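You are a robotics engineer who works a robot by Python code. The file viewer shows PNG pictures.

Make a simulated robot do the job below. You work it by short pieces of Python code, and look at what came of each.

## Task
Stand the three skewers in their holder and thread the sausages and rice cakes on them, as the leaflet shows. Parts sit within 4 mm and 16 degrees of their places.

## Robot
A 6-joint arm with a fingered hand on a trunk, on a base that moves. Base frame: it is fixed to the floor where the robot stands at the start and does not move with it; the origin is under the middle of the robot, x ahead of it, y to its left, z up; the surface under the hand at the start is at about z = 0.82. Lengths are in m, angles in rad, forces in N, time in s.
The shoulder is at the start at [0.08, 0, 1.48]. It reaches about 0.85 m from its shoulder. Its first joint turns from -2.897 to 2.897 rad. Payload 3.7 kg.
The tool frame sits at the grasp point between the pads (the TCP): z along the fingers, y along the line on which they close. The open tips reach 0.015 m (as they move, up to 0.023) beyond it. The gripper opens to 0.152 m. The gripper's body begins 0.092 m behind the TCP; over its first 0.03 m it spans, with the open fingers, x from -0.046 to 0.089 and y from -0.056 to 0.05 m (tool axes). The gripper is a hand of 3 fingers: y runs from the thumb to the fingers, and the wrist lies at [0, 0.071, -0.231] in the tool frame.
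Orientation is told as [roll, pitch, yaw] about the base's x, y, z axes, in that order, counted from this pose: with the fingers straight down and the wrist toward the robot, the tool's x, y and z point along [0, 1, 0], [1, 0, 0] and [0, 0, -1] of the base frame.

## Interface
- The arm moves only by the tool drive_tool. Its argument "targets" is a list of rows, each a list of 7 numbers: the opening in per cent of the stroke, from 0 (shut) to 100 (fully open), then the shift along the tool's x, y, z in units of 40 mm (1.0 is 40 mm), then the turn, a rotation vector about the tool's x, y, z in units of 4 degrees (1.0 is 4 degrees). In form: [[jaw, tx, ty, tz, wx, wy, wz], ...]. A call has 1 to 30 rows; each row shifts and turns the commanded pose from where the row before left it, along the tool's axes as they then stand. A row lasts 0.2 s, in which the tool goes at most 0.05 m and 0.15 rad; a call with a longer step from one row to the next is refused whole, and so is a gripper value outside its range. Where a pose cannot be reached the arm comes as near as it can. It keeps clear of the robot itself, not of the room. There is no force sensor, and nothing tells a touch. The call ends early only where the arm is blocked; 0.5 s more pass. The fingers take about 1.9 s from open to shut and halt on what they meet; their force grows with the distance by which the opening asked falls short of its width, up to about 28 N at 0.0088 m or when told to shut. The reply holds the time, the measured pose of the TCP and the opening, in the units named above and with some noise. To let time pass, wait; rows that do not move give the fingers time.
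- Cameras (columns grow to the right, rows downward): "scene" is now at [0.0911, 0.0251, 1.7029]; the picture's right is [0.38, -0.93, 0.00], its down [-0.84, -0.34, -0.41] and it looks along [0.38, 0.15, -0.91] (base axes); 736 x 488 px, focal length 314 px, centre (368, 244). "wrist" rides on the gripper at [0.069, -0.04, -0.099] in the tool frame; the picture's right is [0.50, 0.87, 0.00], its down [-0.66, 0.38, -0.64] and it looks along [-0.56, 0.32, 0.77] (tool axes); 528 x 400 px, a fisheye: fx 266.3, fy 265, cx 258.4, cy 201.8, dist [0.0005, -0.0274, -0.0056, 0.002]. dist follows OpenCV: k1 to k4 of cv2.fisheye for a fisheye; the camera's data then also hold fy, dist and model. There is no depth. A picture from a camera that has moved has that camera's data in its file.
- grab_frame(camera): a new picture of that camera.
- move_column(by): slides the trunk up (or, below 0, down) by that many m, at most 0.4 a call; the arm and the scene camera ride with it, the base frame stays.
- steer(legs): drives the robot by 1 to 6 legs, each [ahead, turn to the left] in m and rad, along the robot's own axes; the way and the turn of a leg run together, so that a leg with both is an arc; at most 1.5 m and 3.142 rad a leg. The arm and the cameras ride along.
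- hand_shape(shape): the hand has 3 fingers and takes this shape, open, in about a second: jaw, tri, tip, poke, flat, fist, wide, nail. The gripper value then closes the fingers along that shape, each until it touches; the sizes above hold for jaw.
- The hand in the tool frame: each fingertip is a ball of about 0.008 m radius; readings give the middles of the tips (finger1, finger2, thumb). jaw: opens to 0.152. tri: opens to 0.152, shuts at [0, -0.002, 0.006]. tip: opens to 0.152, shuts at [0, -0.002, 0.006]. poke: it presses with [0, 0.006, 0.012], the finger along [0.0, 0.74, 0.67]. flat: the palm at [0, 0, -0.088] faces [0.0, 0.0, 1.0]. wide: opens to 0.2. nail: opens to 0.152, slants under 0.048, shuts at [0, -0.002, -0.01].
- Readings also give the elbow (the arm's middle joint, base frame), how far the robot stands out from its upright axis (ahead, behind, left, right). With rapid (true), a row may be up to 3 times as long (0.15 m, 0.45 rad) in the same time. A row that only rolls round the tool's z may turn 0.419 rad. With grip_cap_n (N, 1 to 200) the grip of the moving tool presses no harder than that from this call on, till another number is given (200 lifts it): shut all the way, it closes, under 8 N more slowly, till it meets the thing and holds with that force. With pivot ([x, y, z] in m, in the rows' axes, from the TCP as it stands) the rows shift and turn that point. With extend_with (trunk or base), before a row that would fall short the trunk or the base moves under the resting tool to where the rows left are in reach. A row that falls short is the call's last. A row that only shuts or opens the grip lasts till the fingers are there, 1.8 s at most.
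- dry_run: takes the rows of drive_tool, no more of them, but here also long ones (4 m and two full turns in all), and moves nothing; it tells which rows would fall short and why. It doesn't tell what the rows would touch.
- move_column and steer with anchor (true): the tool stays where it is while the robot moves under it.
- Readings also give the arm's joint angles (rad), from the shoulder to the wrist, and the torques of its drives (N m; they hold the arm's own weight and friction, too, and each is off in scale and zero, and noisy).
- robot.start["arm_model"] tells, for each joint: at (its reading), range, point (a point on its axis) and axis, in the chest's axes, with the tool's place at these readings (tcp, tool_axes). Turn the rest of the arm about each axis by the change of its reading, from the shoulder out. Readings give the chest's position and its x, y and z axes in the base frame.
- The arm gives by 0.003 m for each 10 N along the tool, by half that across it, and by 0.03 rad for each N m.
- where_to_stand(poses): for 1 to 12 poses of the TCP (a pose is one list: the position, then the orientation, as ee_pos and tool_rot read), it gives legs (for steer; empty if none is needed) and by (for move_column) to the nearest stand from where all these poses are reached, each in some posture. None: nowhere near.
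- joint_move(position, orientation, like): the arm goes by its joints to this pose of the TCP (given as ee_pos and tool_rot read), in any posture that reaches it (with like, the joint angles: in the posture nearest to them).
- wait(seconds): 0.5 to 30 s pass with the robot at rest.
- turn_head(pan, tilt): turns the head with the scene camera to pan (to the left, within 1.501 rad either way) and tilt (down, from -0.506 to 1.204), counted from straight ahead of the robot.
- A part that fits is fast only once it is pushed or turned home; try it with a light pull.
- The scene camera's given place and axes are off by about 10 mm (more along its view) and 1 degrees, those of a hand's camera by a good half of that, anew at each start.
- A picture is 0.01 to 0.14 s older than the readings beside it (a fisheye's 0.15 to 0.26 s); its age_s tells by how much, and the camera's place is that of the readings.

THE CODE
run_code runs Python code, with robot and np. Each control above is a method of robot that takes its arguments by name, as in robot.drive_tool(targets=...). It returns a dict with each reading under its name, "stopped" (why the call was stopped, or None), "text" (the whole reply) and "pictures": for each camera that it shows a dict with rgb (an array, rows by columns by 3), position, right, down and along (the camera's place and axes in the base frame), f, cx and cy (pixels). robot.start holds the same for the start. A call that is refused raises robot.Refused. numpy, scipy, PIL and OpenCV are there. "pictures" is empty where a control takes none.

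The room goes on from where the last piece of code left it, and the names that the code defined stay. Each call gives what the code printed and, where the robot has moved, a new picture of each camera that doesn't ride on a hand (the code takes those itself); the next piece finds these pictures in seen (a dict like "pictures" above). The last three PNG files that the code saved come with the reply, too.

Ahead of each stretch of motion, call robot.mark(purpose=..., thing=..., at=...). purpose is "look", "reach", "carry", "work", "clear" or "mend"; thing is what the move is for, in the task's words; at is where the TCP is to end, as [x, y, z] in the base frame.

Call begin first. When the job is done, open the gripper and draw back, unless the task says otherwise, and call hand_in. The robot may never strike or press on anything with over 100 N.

Request:
begin()

```text
The code runs in /workdir/runs/start0.
time: 0.0
ee_pos: [0.5057, 0.3241, 1.1367]
tool_rot: [-0.003, 0.005, -0.001]
finger_gap: 0.152
shape: jaw
fingertips: [[0.073, 0.0419, 0.0063], [-0.0727, 0.0417, 0.0065], [0.0002, -0.0839, 0.0062]]
joint angles: [-0.579, 1.367, 0.0, 0.04, 0.394, -1.991, 0.632]
joint torques: [0.89, 14.64, -0.06, 2.68, 0.41, -0.37, -0.22]
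elbow: [0.3647, 0.1865, 1.4444]
trunk travel left (down, up): [-0.84, 0.0]
robot x, y, heading: [0.0008, -0.0028, 0.002]
stands out: [0.639, 0.268, 0.42, 0.304]
chest position: [0.0009, 0.0003, 1.4798]
chest axes: [[1.0, 0.0, 0.0], [0.0, 1.0, -0.0001], [0.0, 0.0001, 1.0]]
head pan, tilt: [0.387, 1.148]
at 0 s; pictures: scene
```

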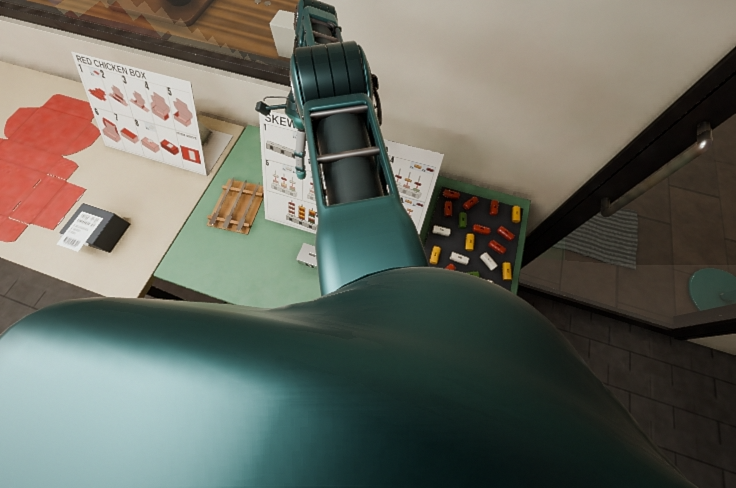

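```python
import numpy as np, cv2, json
from PIL import Image
print({k:v for k,v in robot.start.items() if k not in('pictures','text')})
r=robot.grab_frame(camera='wrist')
print(r['text'])
p=r['pictures']['wrist']
print({k:v for k,v in p.items() if k!='rgb'})
Image.fromarray(p['rgb']).resize((1056,800),Image.LANCZOS).save('w.png')
s=robot.start['pictures']['scene']
print({k:v for k,v in s.items() if k!='rgb'})
Image.fromarray(s['rgb'][80:330,180:560]).resize((1520,1000),Image.LANCZOS).save('s.png')
```

```text
{'stopped': None, 'time': 0.0, 'ee_pos': [0.5057, 0.3241, 1.1367], 'tool_rot': [-0.003, 0.005, -0.001], 'finger_gap': 0.152, 'shape': 'jaw', 'fingertips': [[0.073, 0.0419, 0.0063], [-0.0727, 0.0417, 0.0065], [0.0002, -0.0839, 0.0062]], 'joint angles': [-0.579, 1.367, 0.0, 0.04, 0.394, -1.991, 0.632], 'joint torques': [0.89, 14.64, -0.06, 2.68, 0.41, -0.37, -0.22], 'elbow': [0.3647, 0.1865, 1.4444], 'trunk travel left (down, up)': [-0.84, 0.0], 'robot x, y, heading': [0.0008, -0.0028, 0.002], 'stands out': [0.639, 0.268, 0.42, 0.304], 'chest position': [0.0009, 0.0003, 1.4798], 'chest axes': [[1.0, 0.0, 0.0], [0.0, 1.0, -0.0001], [0.0, 0.0001, 1.0]], 'head pan, tilt': [0.387, 1.148], 'arm_model': {'at': [-0.57858, 1.36694, 0.0, 0.03997, 0.39514, -1.99194, 0.63233], 'range': [[-2.86234, 2.86234], [-1.15192, 2.16421], [0.0, 0.0], [0.03491, 2.56563], [-2.86234, 2.86234], [-2.00713, 0.95993], [-3.00197, 3.00197]], 'point': [[0.0799, -0.0002, 0.0983], [0.0799, -0.0002, 0.0001], [0.1639, 0.0547, -0.0207], [0.3657, 0.1865, -0.0347], [0.4301, 0.2285, -0.0829], [0.5771, 0.3246, -0.1119], [0.532, 0.3245, -0.1654]], 'axis': [[0.0, 0.0001, -1.0], [0.5469, -0.8372, -0.0001], [0.0, 0.0, 0.0], [0.5469, -0.8372, -0.0001], [0.826, 0.5396, -0.163], [0.4522, -0.807, -0.3799], [-0.6448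, -0.0014, -0.7644]], 'slides': [False, False, False, False, False, False, False], 'tcp': [0.5058, 0.3242, -0.3423], 'tool_axes': [[-0.0005, 1.0, -0.0015], [1.0, 0.0005, -0.0026], [-0.0026, -0.0015, -1.0]]}}
taken
{'position': array([0.4654, 0.3938, 1.2378]), 'right': array([ 0.8658,  0.5004, -0.0028]), 'down': array([ 0.3848, -0.6622,  0.643 ]), 'along': array([ 0.3199, -0.5577, -0.7659]), 'f': 266.3, 'cx': 258.4, 'cy': 201.8, 'fy': 265.0, 'dist': array([ 0.0005, -0.0274, -0.0056,  0.002 ]), 'model': 'fisheye', 'age_s': 0.223}
{'position': array([0.0911, 0.0251, 1.7029]), 'right': array([ 3.772e-01, -9.261e-01,  1.000e-04]), 'down': array([-0.8446, -0.344 , -0.4103]), 'along': array([ 0.38  ,  0.1547, -0.9119]), 'f': 314.0, 'cx': 368.0, 'cy': 244.0, 'age_s': 0.078}
at 0 s; pictures: w.png, s.png
```

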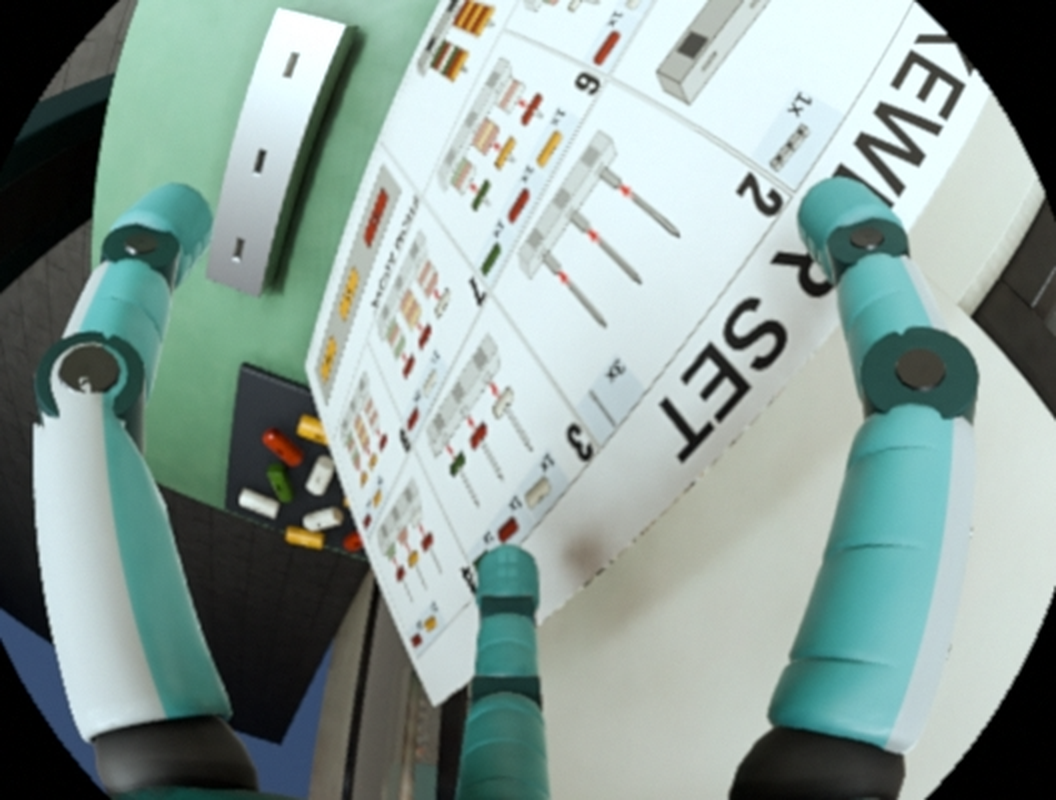

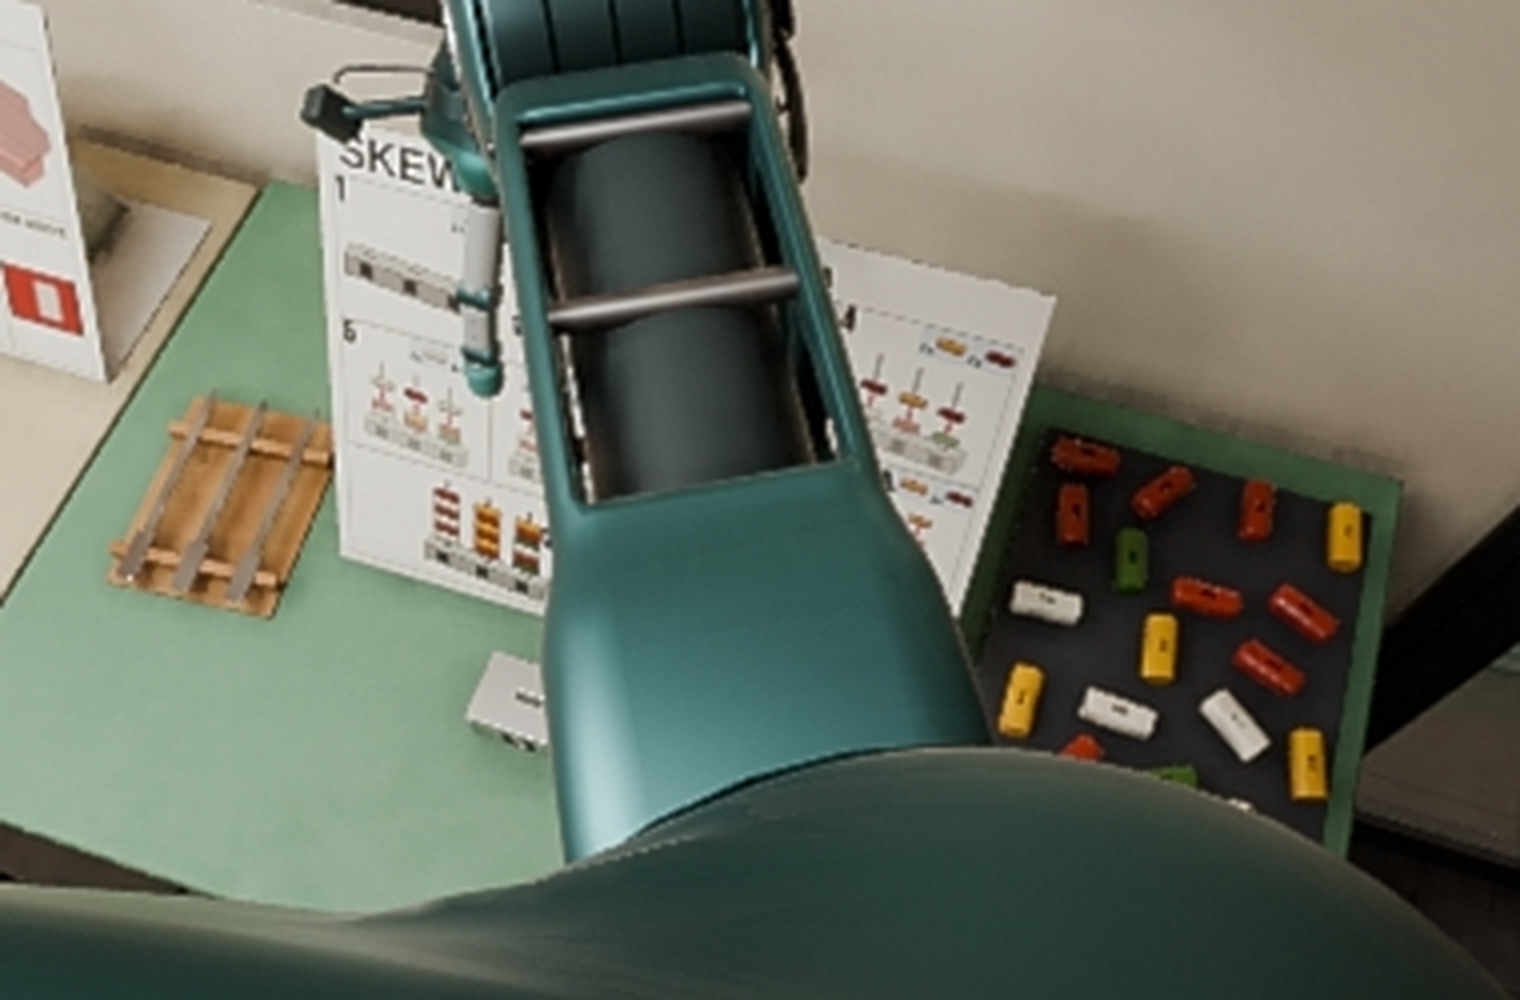

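```python
from scipy.spatial.transform import Rotation as Rot
from PIL import ImageDraw
R0=np.array([[0,1,0],[1,0,0],[0,0,-1.]]).T
def rpy2R(rpy): return Rot.from_euler('xyz',rpy).as_matrix()@R0
def R2rpy(R): return Rot.from_matrix(R@R0.T).as_euler('xyz')
def camR(p): return np.array([p['right'],p['down'],p['along']]).T
def proj(p,P):
    P=np.asarray(P,float); q=(P-p['position'])@camR(p)
    if p.get('model')=='fisheye':
        rr=np.hypot(q[...,0],q[...,1])+1e-12; th=np.arctan2(rr,q[...,2]); k=p['dist']
        td=th*(1+k[0]*th**2+k[1]*th**4+k[2]*th**6+k[3]*th**8)
        return np.stack([p['cx']+p['f']*td*q[...,0]/rr,p['cy']+p['fy']*td*q[...,1]/rr],-1)
    return np.stack([p['cx']+p['f']*q[...,0]/q[...,2],p['cy']+p['f']*q[...,1]/q[...,2]],-1)
def ray(p,uv):
    uv=np.asarray(uv,float)
    x=(uv[...,0]-p['cx'])/p['f']; y=(uv[...,1]-p['cy'])/p.get('fy',p['f'])
    if p.get('model')=='fisheye':
        td=np.hypot(x,y)+1e-12; th=td.copy(); k=p['dist']
        for _ in range(20):
            th=th-(th*(1+k[0]*th**2+k[1]*th**4+k[2]*th**6+k[3]*th**8)-td)/(1+3*k[0]*th**2+5*k[1]*th**4+7*k[2]*th**6+9*k[3]*th**8)
        d=np.stack([np.sin(th)*x/td,np.sin(th)*y/td,np.cos(th)],-1)
    else:
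        d=np.stack([x,y,np.ones_like(x)],-1); d/=np.linalg.norm(d,axis=-1,keepdims=True)
    return d@camR(p).T
def hit(p,uv,z):
    d=ray(p,uv); t=(z-p['position'][2])/d[...,2]; return p['position']+d*t[...,None]
def ortho(p,x0,x1,y0,y1,z,res=0.0005,grid=0.05):
    xs=np.arange(x1,x0,-res); ys=np.arange(y1,y0,-res)
    X,Y=np.meshgrid(xs,ys,indexing='ij'); uv=proj(p,np.stack([X,Y,np.full_like(X,z)],-1)).astype(np.float32)
    im=Image.fromarray(cv2.remap(p['rgb'],uv[...,0],uv[...,1],cv2.INTER_CUBIC))
    if grid:
        d=ImageDraw.Draw(im)
        for x in np.arange(np.ceil(x0/grid)*grid,x1,grid):
            v=(x1-x)/res; d.line([(0,v),(12,v)],fill=(255,0,255)); d.text((14,v-5),'%.3f'%x,fill=(255,0,255))
            for y in np.arange(np.ceil(y0/grid)*grid,y1,grid):
                u=(y1-y)/res; d.line([(u-3,v),(u+3,v)],fill=(255,0,255)); d.line([(u,v-3),(u,v+3)],fill=(255,0,255))
        for y in np.arange(np.ceil(y0/grid)*grid,y1,grid):
            u=(y1-y)/res; d.text((u-12,2),'%.3f'%y,fill=(255,0,255))
    return im
def crop(p,u0,v0,u1,v1,k=4,ticks=10):
    im=Image.fromarray(cv2.resize(p['rgb'][v0:v1,u0:u1],None,fx=k,fy=k,interpolation=cv2.INTER_CUBIC)); d=ImageDraw.Draw(im)
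    if ticks:
        for u in range(-(-u0//ticks)*ticks,u1,ticks):
            x=(u-u0+.5)*k-.5; d.line([(x,0),(x,6)],fill=(255,0,255)); d.text((x-8,7),str(u),fill=(255,0,255))
        for v in range(-(-v0//ticks)*ticks,v1,ticks):
            y=(v-v0+.5)*k-.5; d.line([(0,y),(6,y)],fill=(255,0,255)); d.text((8,y-5),str(v),fill=(255,0,255))
    return im
S0=s; W0=p
ortho(S0,0.15,0.75,-0.25,0.75,0.82,0.0007).save('a.png')
ortho(W0,0.2,0.6,0.0,0.5,0.85,0.0005).save('b.png')
print(hit(S0,[[262,225],[316,236],[420,245]],0.82))
print(hit(W0,[[145,32],[130,80],[119,124]],0.85))
```

```text
[[0.39343084 0.51093296 0.82      ]
 [0.42317042 0.33540698 0.82      ]
 [0.51628924 0.0253297  0.82      ]]
[[0.32503461 0.30752261 0.85      ]
 [0.33092889 0.2260398  0.85      ]
 [0.33535603 0.14262181 0.85      ]]
at 0 s; pictures: a.png, b.png
```

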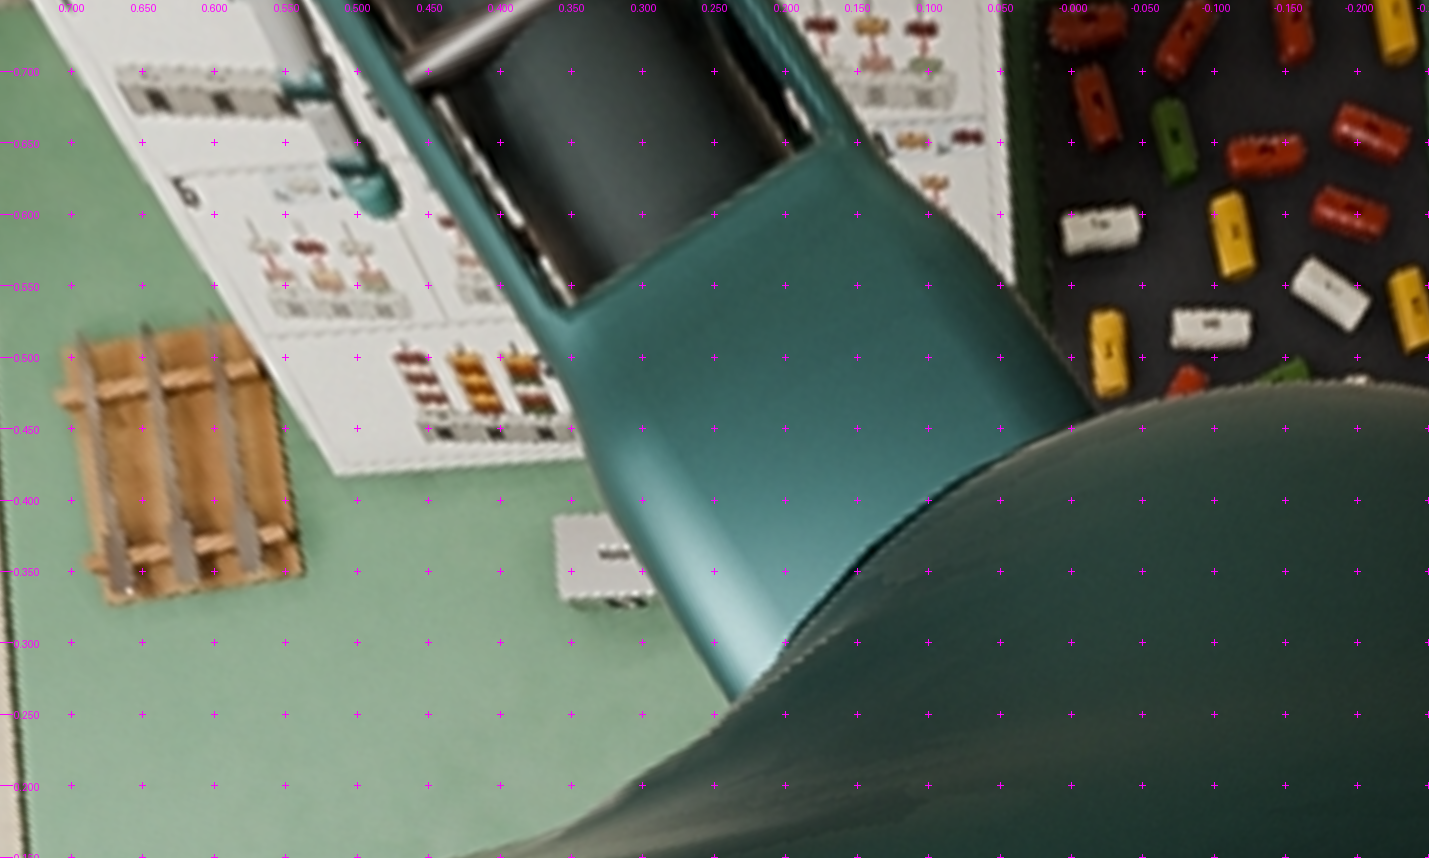

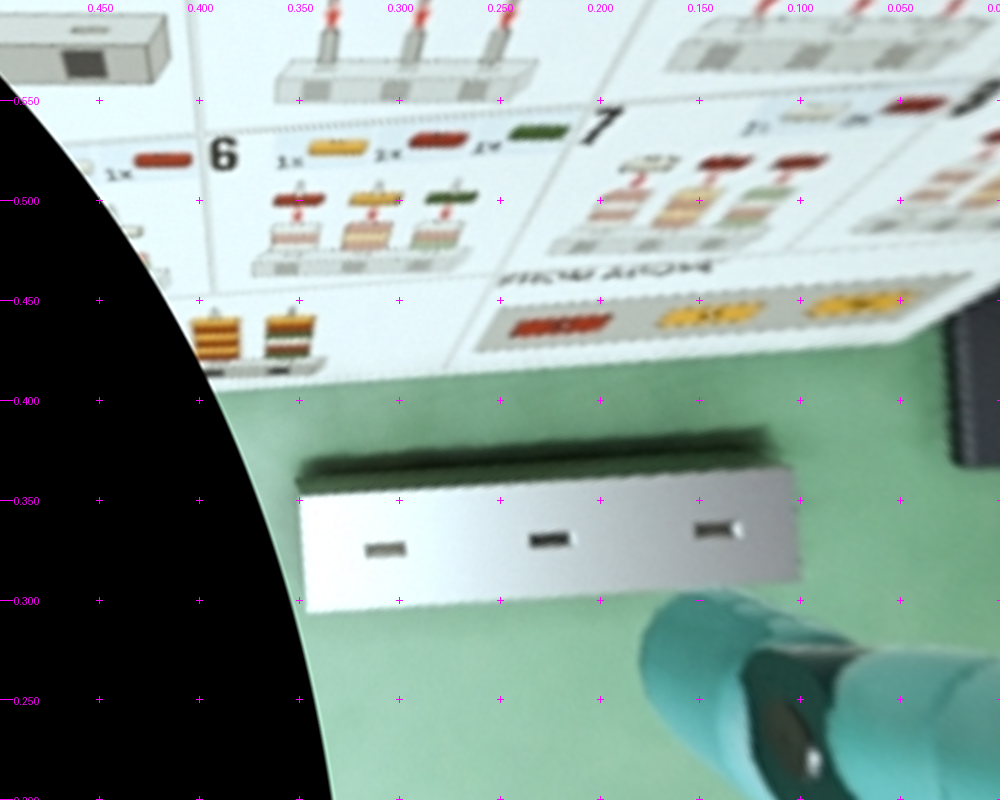

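```python
def tri(obs):
    A=np.zeros((3,3)); b=np.zeros(3)
    for p,uv in obs:
        d=ray(p,uv); M=np.eye(3)-np.outer(d,d); A+=M; b+=M@p['position']
    P=np.linalg.solve(A,b)
    return P,[np.round(proj(p,P)-uv,1) for p,uv in obs]
TR,e=tri([(S0,(443.7,153.7)),(W0,(218,353))]); print(TR,e)
BR=hit(W0,(152.5,183.5),0.822); print(BR)
BL=hit(S0,(265,219),0.822); print(BL)
def planeview(p,O,U,V,w,h,res):
    us=np.arange(0,w,res); vs=np.arange(0,h,res)
    P=O+us[None,:,None]*U+vs[:,None,None]*V
    uv=proj(p,P).astype(np.float32)
    return Image.fromarray(cv2.remap(p['rgb'],uv[...,0],uv[...,1],cv2.INTER_CUBIC))
U=(BR-BL); wL=np.linalg.norm(U); U/=wL; V=BR-TR; V-=U*(V@U); hL=np.linalg.norm(V); V/=hL
print(wL,hL,U,V)
OL=BL-V*hL
planeview(W0,OL-0.02*U-0.02*V,U,V,wL+0.04,hL+0.04,0.00035).save('a.png')
planeview(S0,OL-0.02*U-0.02*V,U,V,wL+0.04,hL+0.04,0.00035).save('b.png')
```

```text
[0.60359802 0.04682576 1.12796044] [array([-0.4,  1.4]), array([1.5, 1.8])]
[0.42810088 0.02499652 0.822     ]
[0.41521537 0.51187608 0.822     ]
0.48705004427421195 0.3529765605455925 [ 0.02645623 -0.99964997  0.        ] [-0.49847964 -0.01319251 -0.86680102]
at 0 s; pictures: a.png, b.png
```

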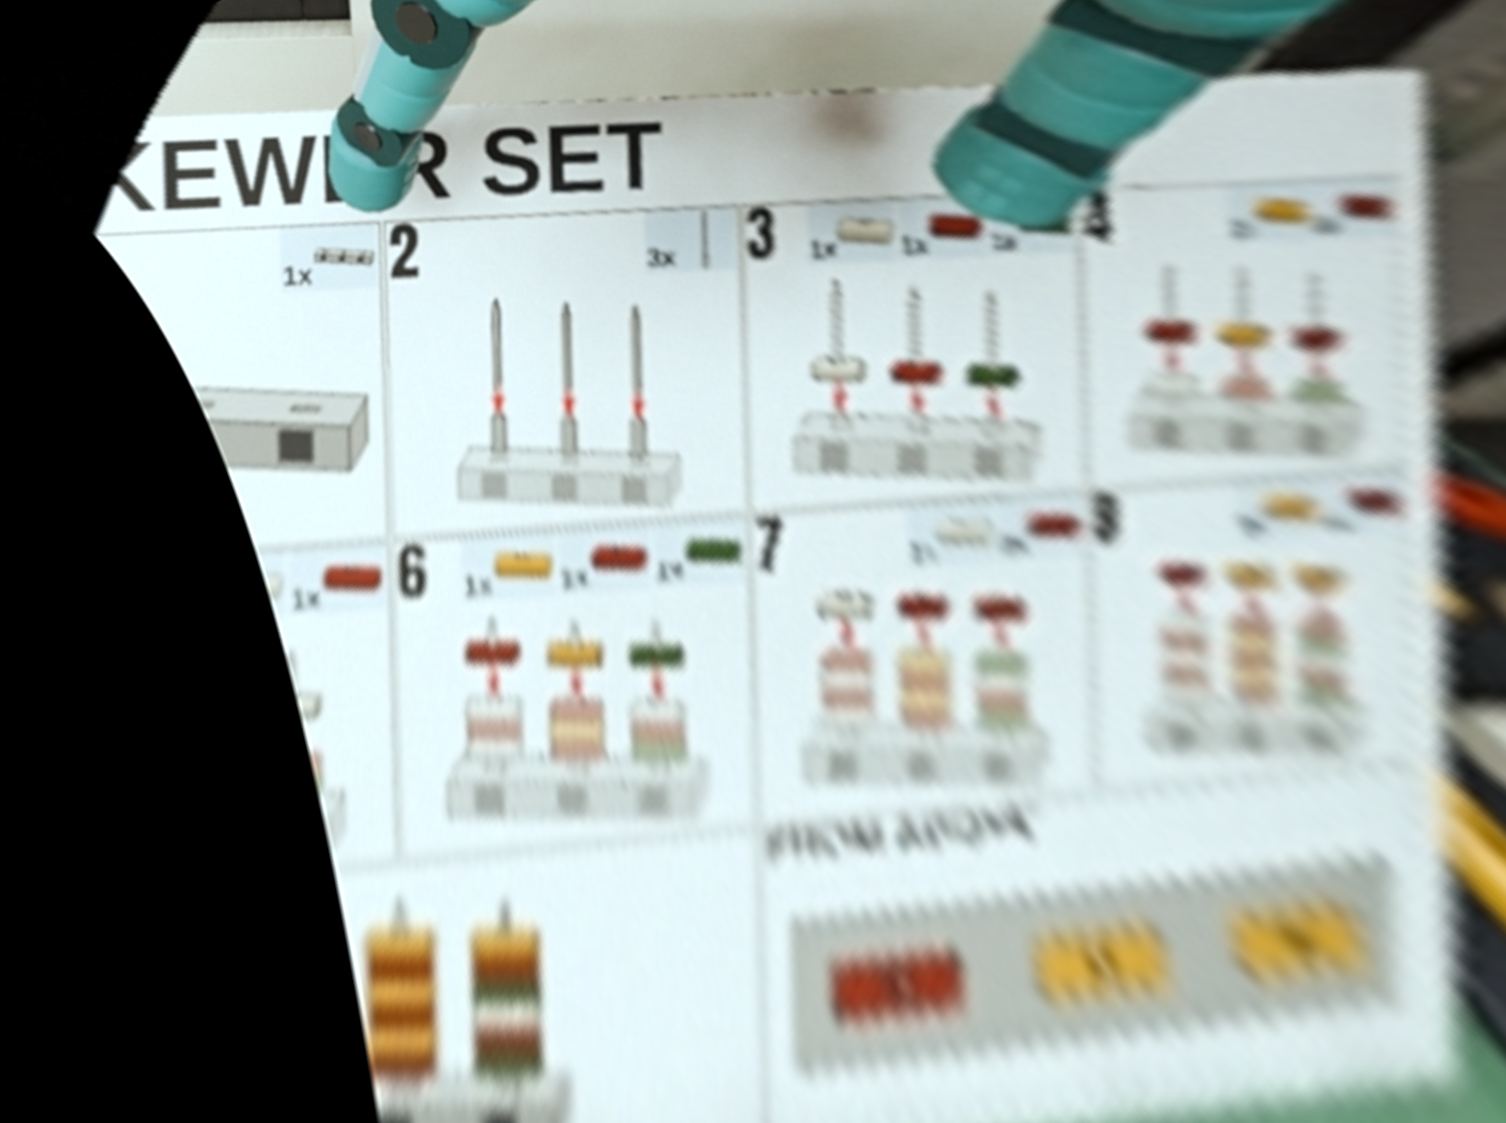

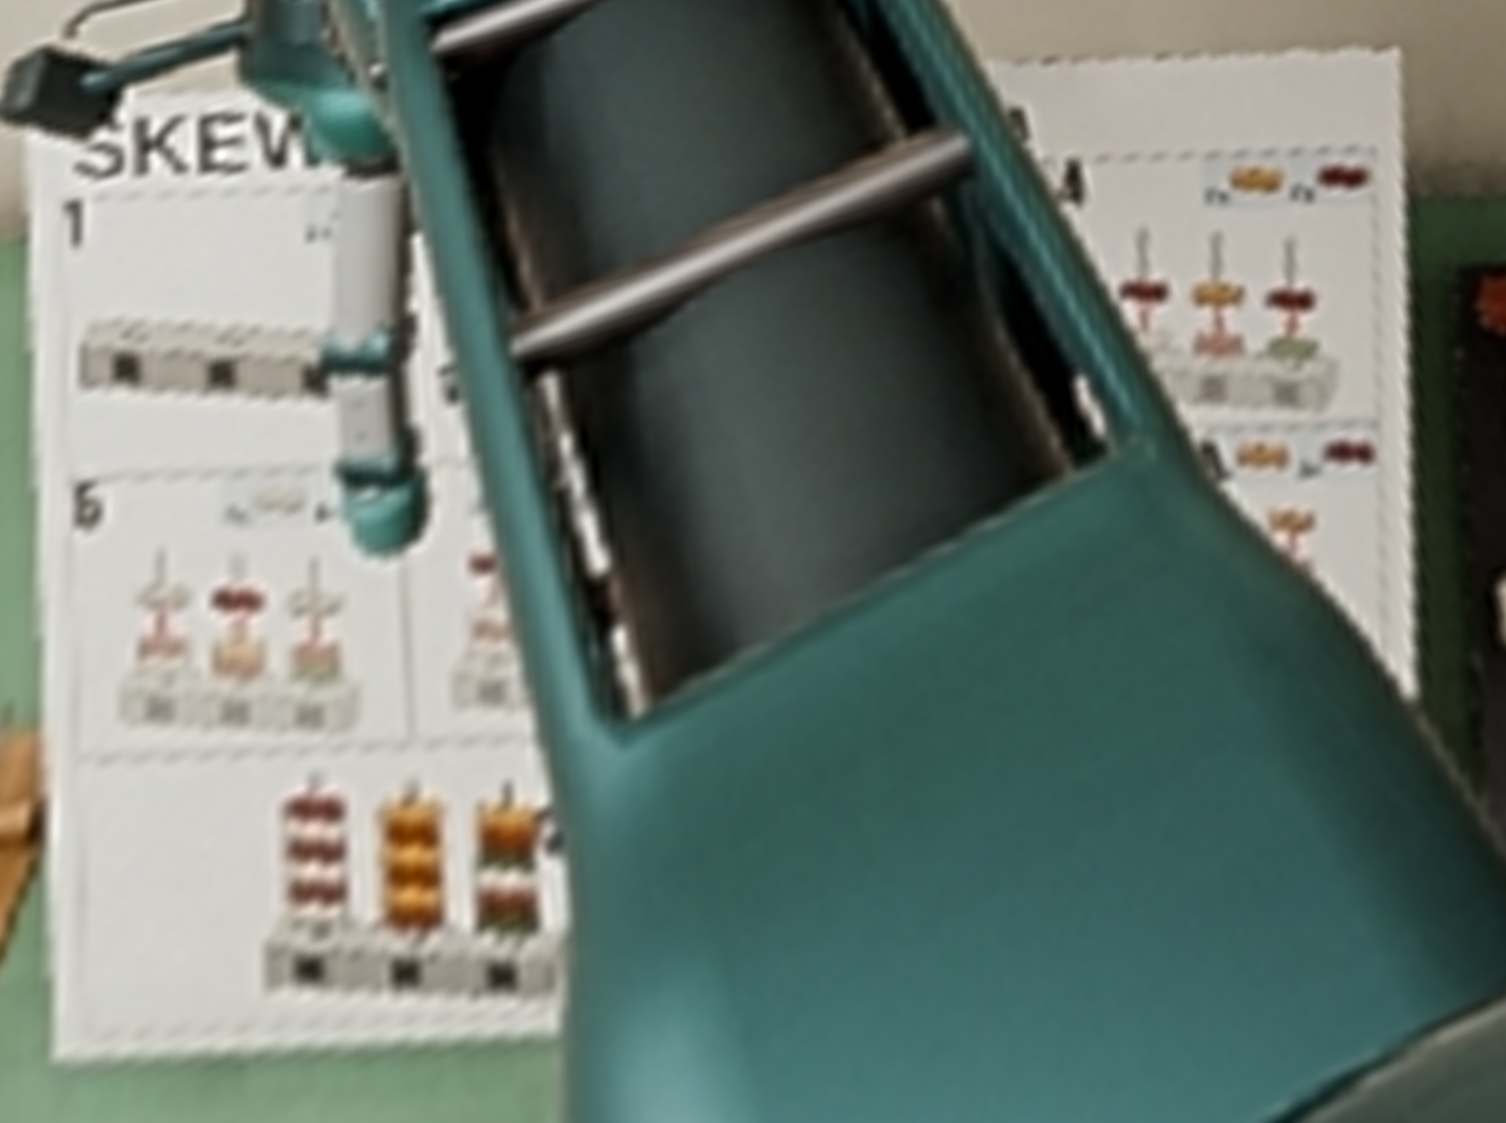

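```python
AM=robot.start['arm_model']
q0=np.array(AM['at']); PT=np.array(AM['point']); AX=np.array(AM['axis']); RG=np.array(AM['range'])
JI=[0,1,3,4,5,6]
def fk(q,full=False):
    R=np.eye(3); t=np.zeros(3); pts=[];axs=[]
    for i in JI:
        a=AX[i]/np.linalg.norm(AX[i]); pts.append(R@PT[i]+t); axs.append(R@a)
        Ri=Rot.from_rotvec(a*(q[i]-q0[i])).as_matrix()
        t=t+R@(PT[i]-Ri@PT[i]); R=R@Ri
    P=R@np.array(AM['tcp'])+t; Rt=R@np.array(AM['tool_axes']).T
    return (P,Rt,np.array(pts),np.array(axs)) if full else (P,Rt)
def ik(P,Rt,q,chest=(0,0,1.48),head=0,n=60):
    Rz=Rot.from_euler('z',head).as_matrix()
    P=Rz.T@(np.array(P)-np.array(chest)); Rt=Rz.T@Rt; q=np.array(q,float)
    for _ in range(n):
        p,R,pts,axs=fk(q,True)
        e=np.r_[P-p,0.3*Rot.from_matrix(Rt@R.T).as_rotvec()]
        if np.linalg.norm(e)<1e-4: break
        J=np.vstack([np.cross(axs,p-pts).T,0.3*axs.T])
        dq=J.T@np.linalg.solve(J@J.T+1e-4*np.eye(6),e); dq*=min(1,0.4/np.abs(dq).max())
        q[JI]+=dq; q=np.clip(q,RG[:,0],RG[:,1])
    return q,np.linalg.norm(e)
print('table edge',hit(S0,[[155,278],[250,304],[243,127],[530,200],[516,290]],0.82).round(3))
print('wrist edge',hit(W0,[[47,120],[50,80],[80,242],[112,255],[180,282]],0.82).round(3))
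print('mat',hit(S0,[[441,187],[523,206],[510,288]],0.825).round(3))
im=(255*(W0['rgb']/255.)**0.5).astype(np.uint8)
Image.fromarray(im).resize((1320,1000),Image.LANCZOS).save('a.png')
poses=[[0.73,-0.22,0.835,0,0,0],[0.73,0,0.835,0,0,1.57],[0.335,0.307,1.02,0,0,0],[0.335,0.143,1.02,0,0,0]]
print(robot.where_to_stand(poses=poses)['text'])
print(robot.where_to_stand(poses=[[0.41,0.66,0.84,0,0,1.57],[0.41,0.57,0.84,0,0,1.57]])['text'])
crop(S0,195,165,275,245,12).save('b.png')
```

```text
table edge [[ 0.121  0.713  0.82 ]
 [ 0.16   0.415  0.82 ]
 [ 0.724  0.783  0.82 ]
 [ 0.807 -0.259  0.82 ]
 [ 0.485 -0.277  0.82 ]]
wrist edge [[ 0.146  0.062  0.82 ]
 [ 0.138  0.154  0.82 ]
 [ 0.266 -0.306  0.82 ]
 [ 0.375 -0.298  0.82 ]
 [ 0.595 -0.301  0.82 ]]
mat [[ 0.742  0.027  0.825]
 [ 0.772 -0.24   0.825]
 [ 0.483 -0.258  0.825]]
legs: None
by: None
legs: [[0.0, 1.19], [0.4039, 0.0], [0.0, -0.929]]
by: 0.0
at 0 s; pictures: scene, a.png, b.png
```

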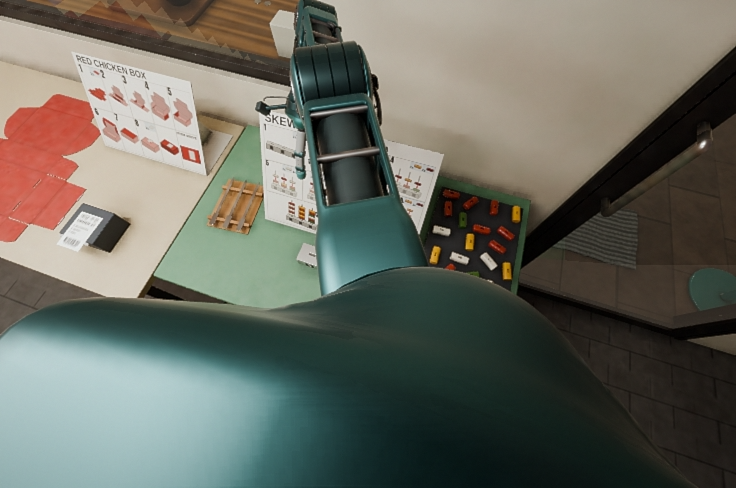

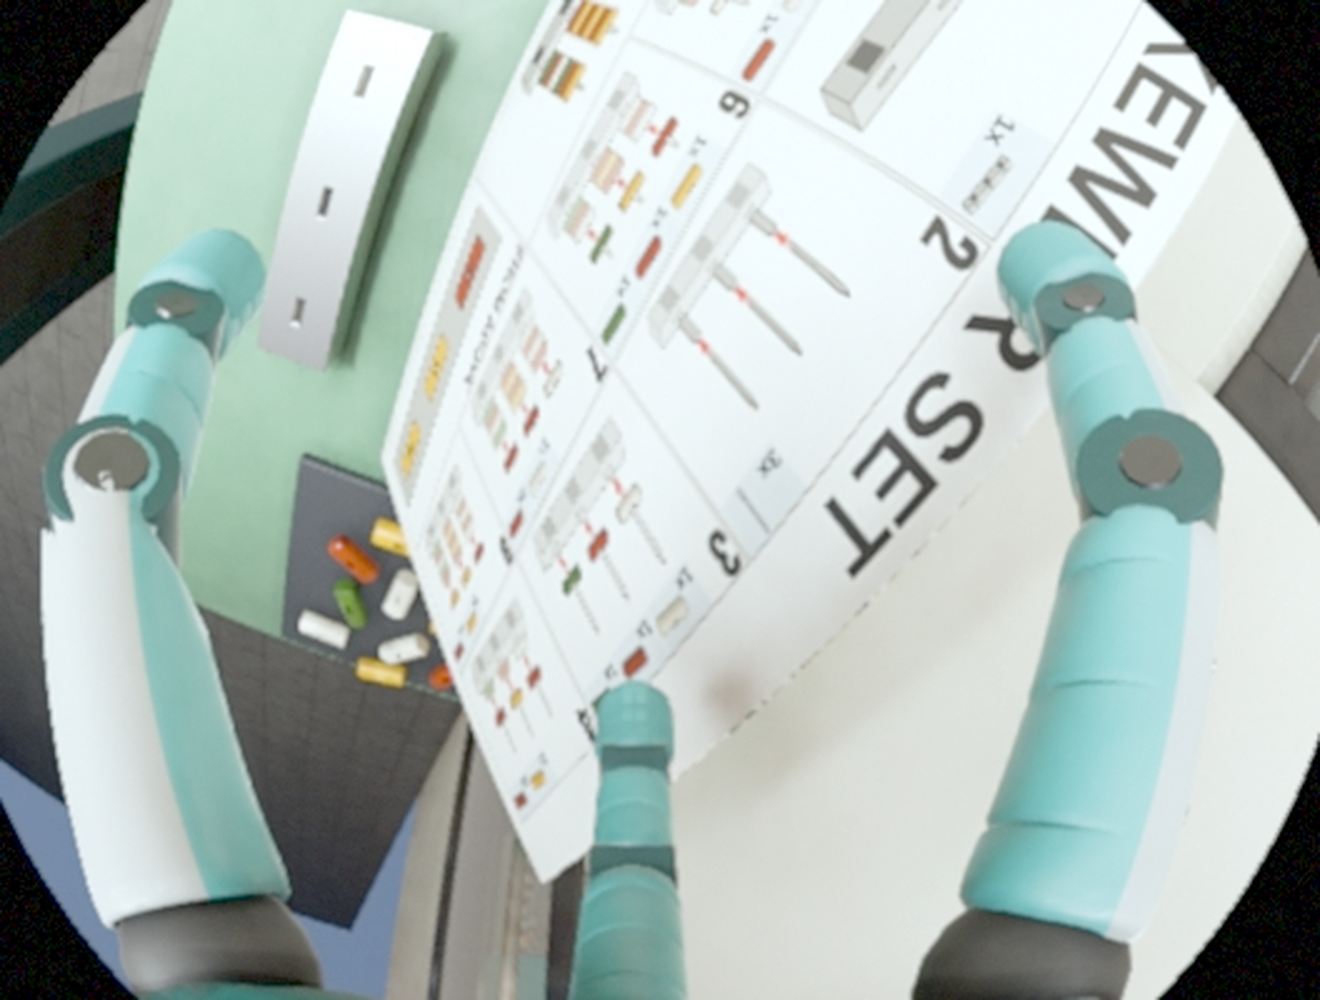

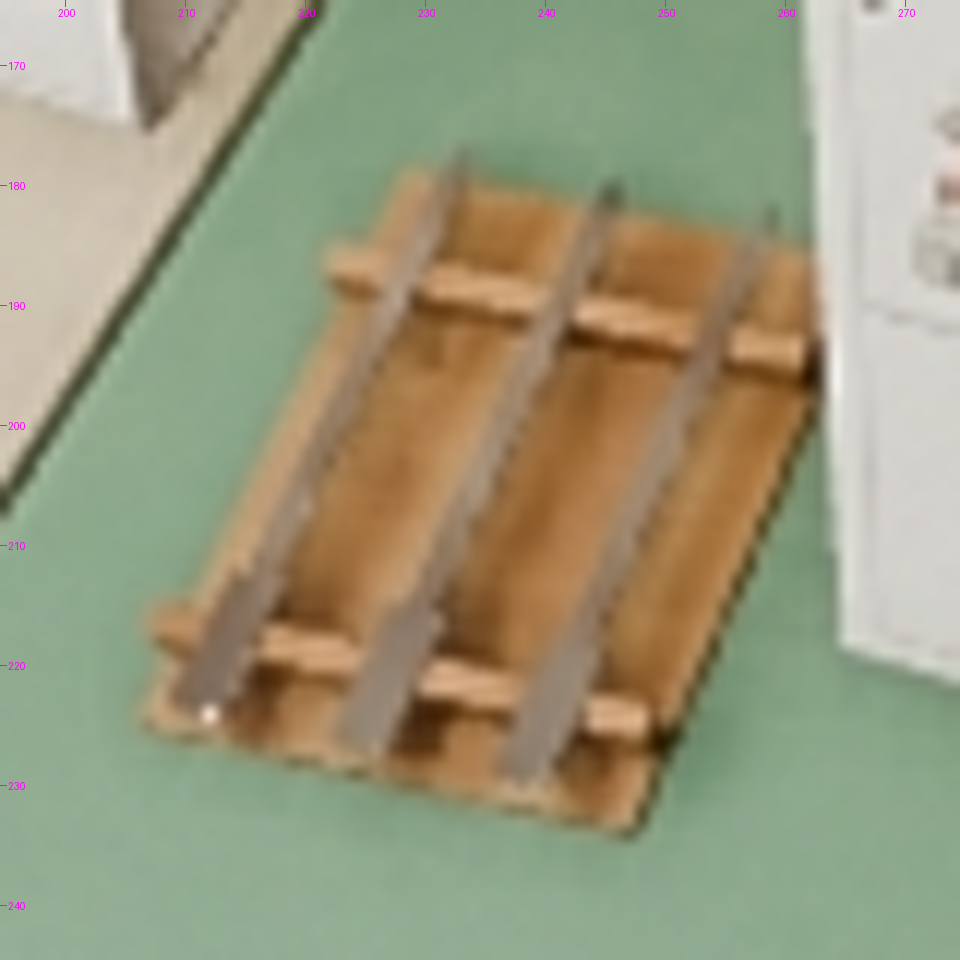

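```python
for uv in [(25,52),(25,62),(25,85),(3,100),(50,40)]:
    d=ray(W0,uv); print(uv,d.round(2),[ (W0['position']+d*((y-W0['position'][1])/d[1])).round(2) for y in (0.08,0,-0.08)])
seeds=[np.array([a,b,0,c,d,e,f]) for a,b,c,d,e,f in [(0,0.5,0.8,0,-1,0),(0,0.5,0.8,0,-1,2),(0,0.5,0.8,0,-1,-2),(0,0.5,0.8,1.5,-1,0),(0,0.5,0.8,-1.5,-1,0),(0,0.2,1.2,2.5,0.5,0),(0,0.2,1.2,-2.5,0.5,0)]]
def iks(P,R,chest,head=0):
    out=[]
    sh=np.array(chest)+Rot.from_euler('z',head).apply([0.08,0,0]); a=np.arctan2(P[1]-sh[1],P[0]-sh[0])-head
    for s in seeds:
        s=s.copy(); s[0]=-a
        q,e=ik(P,R,s,chest,head,40)
        if e<1e-3 and not any(np.abs(q-o).max()<0.05 for o in out): out.append(q)
    return out
def Rax(ax,deg): return Rot.from_euler(ax,deg,degrees=True).as_matrix()
np.set_printoptions(precision=3,suppress=True,linewidth=170)
for ch in [(0,0.3,1.48),(0,0.3,1.33),(0.1,0.35,1.40)]:
  for yaw in (90,-90):
    for al in (0,20,35):
        Rp=Rax('z',7)@Rax('y',al)@Rax('z',yaw)@R0
        Rq=Rax('z',3)@Rax('y',al-90)@Rax('z',yaw)@R0
        print(ch,yaw,al)
        print('   pick',[q[JI].round(2) for q in iks([0.40,0.65,0.845],Rp,ch)])
        print('   put ',[q[JI].round(2) for q in iks([0.335,0.22,0.90],Rq,ch)])
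```

```text
(25, 52) [-0.68 -0.31 -0.66] [array([-0.22,  0.08,  0.57]), array([-0.39,  0.  ,  0.4 ]), array([-0.57, -0.08,  0.24])]
(25, 62) [-0.67 -0.35 -0.66] [array([-0.14,  0.08,  0.64]), array([-0.29,  0.  ,  0.49]), array([-0.45, -0.08,  0.34])]
(25, 85) [-0.63 -0.42 -0.65] [array([-0.01,  0.08,  0.76]), array([-0.13,  0.  ,  0.63]), array([-0.25, -0.08,  0.51])]
(3, 100) [-0.68 -0.46 -0.57] [array([-0.  ,  0.08,  0.85]), array([-0.12,  0.  ,  0.75]), array([-0.24, -0.08,  0.65])]
(50, 40) [-0.62 -0.28 -0.73] [array([-0.24,  0.08,  0.41]), array([-0.42,  0.  ,  0.2 ]), array([-0.6 , -0.08, -0.01])]
(0, 0.3, 1.48) 90 0
   pick []
   put  []
(0, 0.3, 1.48) 90 20
   pick []
   put  [array([ 0.53, -0.53,  1.44, -2.78, -0.42,  1.05]), array([ 0.53, -0.53,  1.44,  0.34,  0.42, -2.08])]
(0, 0.3, 1.48) 90 35
   pick []
   put  [array([ 0.3 , -0.58,  1.71, -1.43, -0.41, -0.37]), array([ 0.29, -0.58,  1.71,  1.71,  0.41,  2.78])]
(0, 0.3, 1.48) -90 0
   pick [array([-0.71,  0.52,  0.69,  0.74, -0.92,  1.78]), array([-0.71,  0.52,  0.69, -2.41,  0.92, -1.36])]
   put  [array([ 1.4 ,  0.07,  0.47,  1.06, -1.86, -1.1 ])]
(0, 0.3, 1.48) -90 20
   pick []
   put  [array([ 1.31, -0.23,  1.28,  1.06, -1.86, -0.44])]
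(0, 0.3, 1.48) -90 35
   pick []
   put  [array([ 1.16, -0.29,  1.56,  0.99, -1.81, -0.05])]
(0, 0.3, 1.33) 90 0
   pick []
   put  [array([ 0.79, -0.69,  1.81,  2.82, -0.47,  1.86]), array([ 0.78, -0.69,  1.81, -0.31,  0.47, -1.29])]
(0, 0.3, 1.33) 90 20
   pick []
   put  [array([ 0.53, -0.76,  2.16, -1.01, -0.17, -0.76]), array([ 0.53, -0.76,  2.16,  2.14,  0.17,  2.37])]
(0, 0.3, 1.33) 90 35
   pick []
   put  [array([ 0.29, -0.72,  2.35, -0.67, -0.68, -1.23]), array([ 0.29, -0.72,  2.35,  2.47,  0.68,  1.91])]
(0, 0.3, 1.33) -90 0
   pick [array([-0.71,  0.42,  1.45,  0.57, -1.46,  2.21])]
   put  []
(0, 0.3, 1.33) -90 20
   pick [array([-0.62,  0.66,  0.97,  0.76, -1.54,  2.21])]
   put  []
(0, 0.3, 1.33) -90 35
   pick []
   put  []
(0.1, 0.35, 1.4) 90 0
   pick []
   put  [array([ 2.41, -0.38,  1.39,  1.47, -1.73,  2.56]), array([-0.73, -0.8 ,  1.39, -1.73, -1.47,  1.  ])]
(0.1, 0.35, 1.4) 90 20
   pick []
   put  [array([ 2.31, -0.54,  1.81,  1.3 , -1.56,  2.61])]
(0.1, 0.35, 1.4) 90 35
   pick []
   put  [array([ 2.06, -0.64,  2.06,  1.14, -1.28,  2.69])]
(0.1, 0.35, 1.4) -90 0
   pick [array([-0.79,  0.08,  1.68,  0.55, -1.32,  2.22])]
   put  []
(0.1, 0.35, 1.4) -90 20
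   pick [array([-0.66,  0.27,  1.36,  0.76, -1.51,  2.24])]
   put  []
(0.1, 0.35, 1.4) -90 35
   pick [array([-0.6 ,  0.46,  0.95,  0.88, -1.57,  2.2 ])]
   put  []
at 0 s; pictures: none, as the robot has not moved
```

```python
def margin(q): 
    m=np.minimum(q-RG[:,0],RG[:,1]-q)[JI]; m[2]=min(m[2],(q[3]-0.3)); return m[1:].min()
res=[]
import time; t0=time.time()
for sx in (0.0,0.04,0.08):
  for sy in (0.35,0.42,0.5,0.58):
    for al in (10,20,30):
      for sz in (1.48,1.40,1.33):
        ch=(sx-0.08,sy,sz)
        Rp=Rax('z',7)@Rax('y',al)@Rax('z',-90)@R0
        Rq=Rax('z',3)@Rax('y',al-90)@Rax('z',-90)@R0
        mp=[];mq=[]
        for P in ([0.385,0.66,0.845],[0.395,0.57,0.845],[0.39,0.57,0.95]):
            q,e=ik(P,Rp,[-0.6,0.4,0,1.2,0.6,-1.4,2.2],ch,0,30); mp.append(margin(q) if e<1e-3 else -1)
        for P in ([0.33,0.307,0.89],[0.34,0.143,0.89],[0.34,0.143,0.95],[0.33,0.307,0.95]):
            q,e=ik(P,Rq,[1.3,-0.2,0,1.3,1.06,-1.8,-0.4],ch,0,30); mq.append(margin(q) if e<1e-3 else -1)
        res.append((sx,sy,al,sz,min(mp),min(mq)))
res=np.array(res); print(time.time()-t0)
for r_ in res[np.argsort(-np.minimum(res[:,4],res[:,5]))][:25]: print(r_)
print(robot.grab_frame(camera='wrist').keys())
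```

```text
3.4777605533599854
[ 0.     0.35  10.     1.4    0.199  0.09 ]
[ 0.     0.42  10.     1.4    0.071  0.042]
[ 0.     0.35  10.     1.33   0.038  0.051]
[ 0.     0.35  20.     1.33   0.019  0.021]
[ 0.     0.42  20.     1.4   -0.065  0.03 ]
[ 0.     0.35  20.     1.4   -1.     0.081]
[ 0.     0.35  20.     1.48  -1.     0.191]
[ 0.    0.35 10.    1.48 -1.   -1.  ]
[ 0.     0.35  30.     1.4   -1.     0.052]
[ 0.    0.35 30.    1.48 -1.    0.18]
[ 0.    0.42 10.    1.48 -1.   -1.  ]
[ 0.    0.35 30.    1.33 -1.   -1.  ]
[ 0.    0.42 10.    1.33 -1.   -1.  ]
[ 0.    0.42 20.    1.48 -1.   -1.  ]
[ 0.    0.42 20.    1.33 -1.   -1.  ]
[ 0.    0.42 30.    1.48 -1.   -1.  ]
[ 0.     0.42  30.     1.4   -1.     0.002]
[ 0.    0.42 30.    1.33 -1.   -1.  ]
[ 0.     0.5   10.     1.48   0.152 -1.   ]
[ 0.   0.5 10.   1.4 -1.  -1. ]
[ 0.    0.5  10.    1.33 -1.   -1.  ]
[ 0.    0.5  20.    1.48 -1.   -1.  ]
[ 0.   0.5 20.   1.4 -1.  -1. ]
[ 0.    0.5  20.    1.33 -1.   -1.  ]
[ 0.    0.5  30.    1.48 -1.   -1.  ]
dict_keys(['stopped', 'text', 'taken', 'pictures'])
at 0 s; pictures: none, as the robot has not moved
```

```python
res=[]
al=0
Rp=Rax('z',7)@Rax('y',al)@Rax('z',-90)@R0
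Rq=Rax('z',3)@Rax('y',al-90)@Rax('z',-90)@R0
for sx in (-0.12,-0.08,-0.04,0.0,0.04,0.08):
  for sy in (0.15,0.22,0.28,0.35,0.42):
      row=[]
      for sz in (1.48,1.42,1.36,1.30,1.24):
        ch=(sx-0.08,sy,sz)
        mp=[];mq=[]
        for P in ([0.385,0.66,0.845],[0.395,0.57,0.845],[0.39,0.57,0.93]):
            q,e=ik(P,Rp,[-0.6,0.4,0,1.2,0.6,-1.4,2.2],ch,0,30); mp.append(margin(q) if e<1e-3 else -1)
        for P in ([0.33,0.307,0.89],[0.34,0.143,0.89],[0.34,0.143,0.95],[0.33,0.307,0.95]):
            a=np.arctan2(P[1]-0.07-sy,P[0]-0.23-sx)
            q,e=ik(P,Rq,[-a,-0.1,0,1.0,1.06,-1.6,-0.8],ch,0,40); mq.append(margin(q) if e<1e-3 else -1)
        row.append('%5.2f/%5.2f'%(min(mp),min(mq)))
      print(sx,sy,'  '.join(row))
```

```text
-0.12 0.15 -1.00/-1.00  -1.00/ 0.35  -1.00/ 0.62  -1.00/ 0.71  -1.00/ 0.49
-0.12 0.22 -1.00/-1.00  -1.00/ 0.23  -1.00/ 0.64  -1.00/ 0.66  -1.00/ 0.46
-0.12 0.28 -1.00/-1.00  -1.00/-1.00  -1.00/ 0.50  -1.00/ 0.50  -1.00/ 0.48
-0.12 0.35 -1.00/-1.00  -1.00/-1.00  -1.00/ 0.26  -1.00/ 0.36   0.15/ 0.36
-0.12 0.42 -1.00/-1.00  -1.00/-1.00  -1.00/-1.00   0.15/ 0.26   0.03/ 0.26
-0.08 0.15 -1.00/-1.00  -1.00/ 0.28  -1.00/ 0.53  -1.00/ 0.62  -1.00/ 0.40
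-0.08 0.22 -1.00/-1.00  -1.00/ 0.46  -1.00/ 0.56  -1.00/ 0.57  -1.00/ 0.37
-0.08 0.28 -1.00/-1.00  -1.00/ 0.09  -1.00/ 0.41  -1.00/ 0.41   0.19/ 0.38
-0.08 0.35 -1.00/-1.00  -1.00/-1.00   0.19/ 0.28   0.18/ 0.28   0.06/ 0.28
-0.08 0.42 -1.00/-1.00  -1.00/-1.00   0.20/-1.00   0.06/ 0.18  -1.00/ 0.18
-0.04 0.15 -1.00/-1.00  -1.00/ 0.15  -1.00/ 0.34  -1.00/ 0.54  -1.00/ 0.32
-0.04 0.22 -1.00/-1.00  -1.00/ 0.45  -1.00/ 0.45  -1.00/ 0.45   0.24/ 0.29
-0.04 0.28 -1.00/-1.00  -1.00/ 0.31   0.13/ 0.30   0.24/ 0.30   0.12/ 0.30
-0.04 0.35 -1.00/-1.00   0.15/-1.00   0.25/ 0.18   0.11/ 0.17  -1.00/ 0.17
-0.04 0.42 -1.00/-1.00   0.28/-1.00   0.13/-1.00  -1.00/ 0.09  -1.00/ 0.09
0.0 0.15 -1.00/-1.00  -1.00/-1.00  -1.00/ 0.02  -1.00/ 0.27  -1.00/ 0.26
0.0 0.22 -1.00/-1.00  -1.00/ 0.31  -1.00/ 0.31   0.31/ 0.31   0.18/ 0.22
0.0 0.28 -1.00/-1.00  -0.06/ 0.18   0.33/ 0.17   0.19/ 0.16   0.06/ 0.16
0.0 0.35 -1.00/-1.00   0.36/-1.00   0.20/ 0.06   0.06/ 0.06  -1.00/ 0.06
0.0 0.42  0.40/-1.00   0.24/-1.00   0.08/ 0.00  -1.00/-1.00  -1.00/-1.00
0.04 0.15 -1.00/-1.00  -1.00/-1.00  -1.00/-1.00  -0.06/-1.00   0.28/-1.00
0.04 0.22 -1.00/-1.00  -1.00/ 0.14   0.42/ 0.12   0.26/ 0.12   0.12/ 0.12
0.04 0.28 -1.00/-1.00   0.47/ 0.04   0.30/ 0.01   0.15/ 0.01   0.01/ 0.01
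0.04 0.35  0.44/-1.00   0.33/-1.00   0.17/-1.00   0.02/-1.00  -1.00/-1.00
0.04 0.42  0.37/-1.00   0.21/-1.00   0.05/-1.00  -1.00/-1.00  -1.00/-1.00
0.08 0.15 -1.00/-1.00  -1.00/-1.00  -1.00/-1.00   0.38/-1.00   0.23/-1.00
0.08 0.22 -1.00/-1.00   0.34/-1.00   0.39/-1.00   0.23/-1.00   0.08/-1.00
0.08 0.28  0.28/-1.00   0.45/-1.00   0.28/-1.00   0.11/-1.00  -1.00/-1.00
0.08 0.35  0.50/-1.00   0.32/-1.00   0.15/-1.00  -1.00/-1.00  -1.00/-1.00
0.08 0.42  0.36/-1.00   0.19/-1.00   0.03/-1.00  -1.00/-1.00  -1.00/-1.00
at 0 s; pictures: none, as the robot has not moved
```

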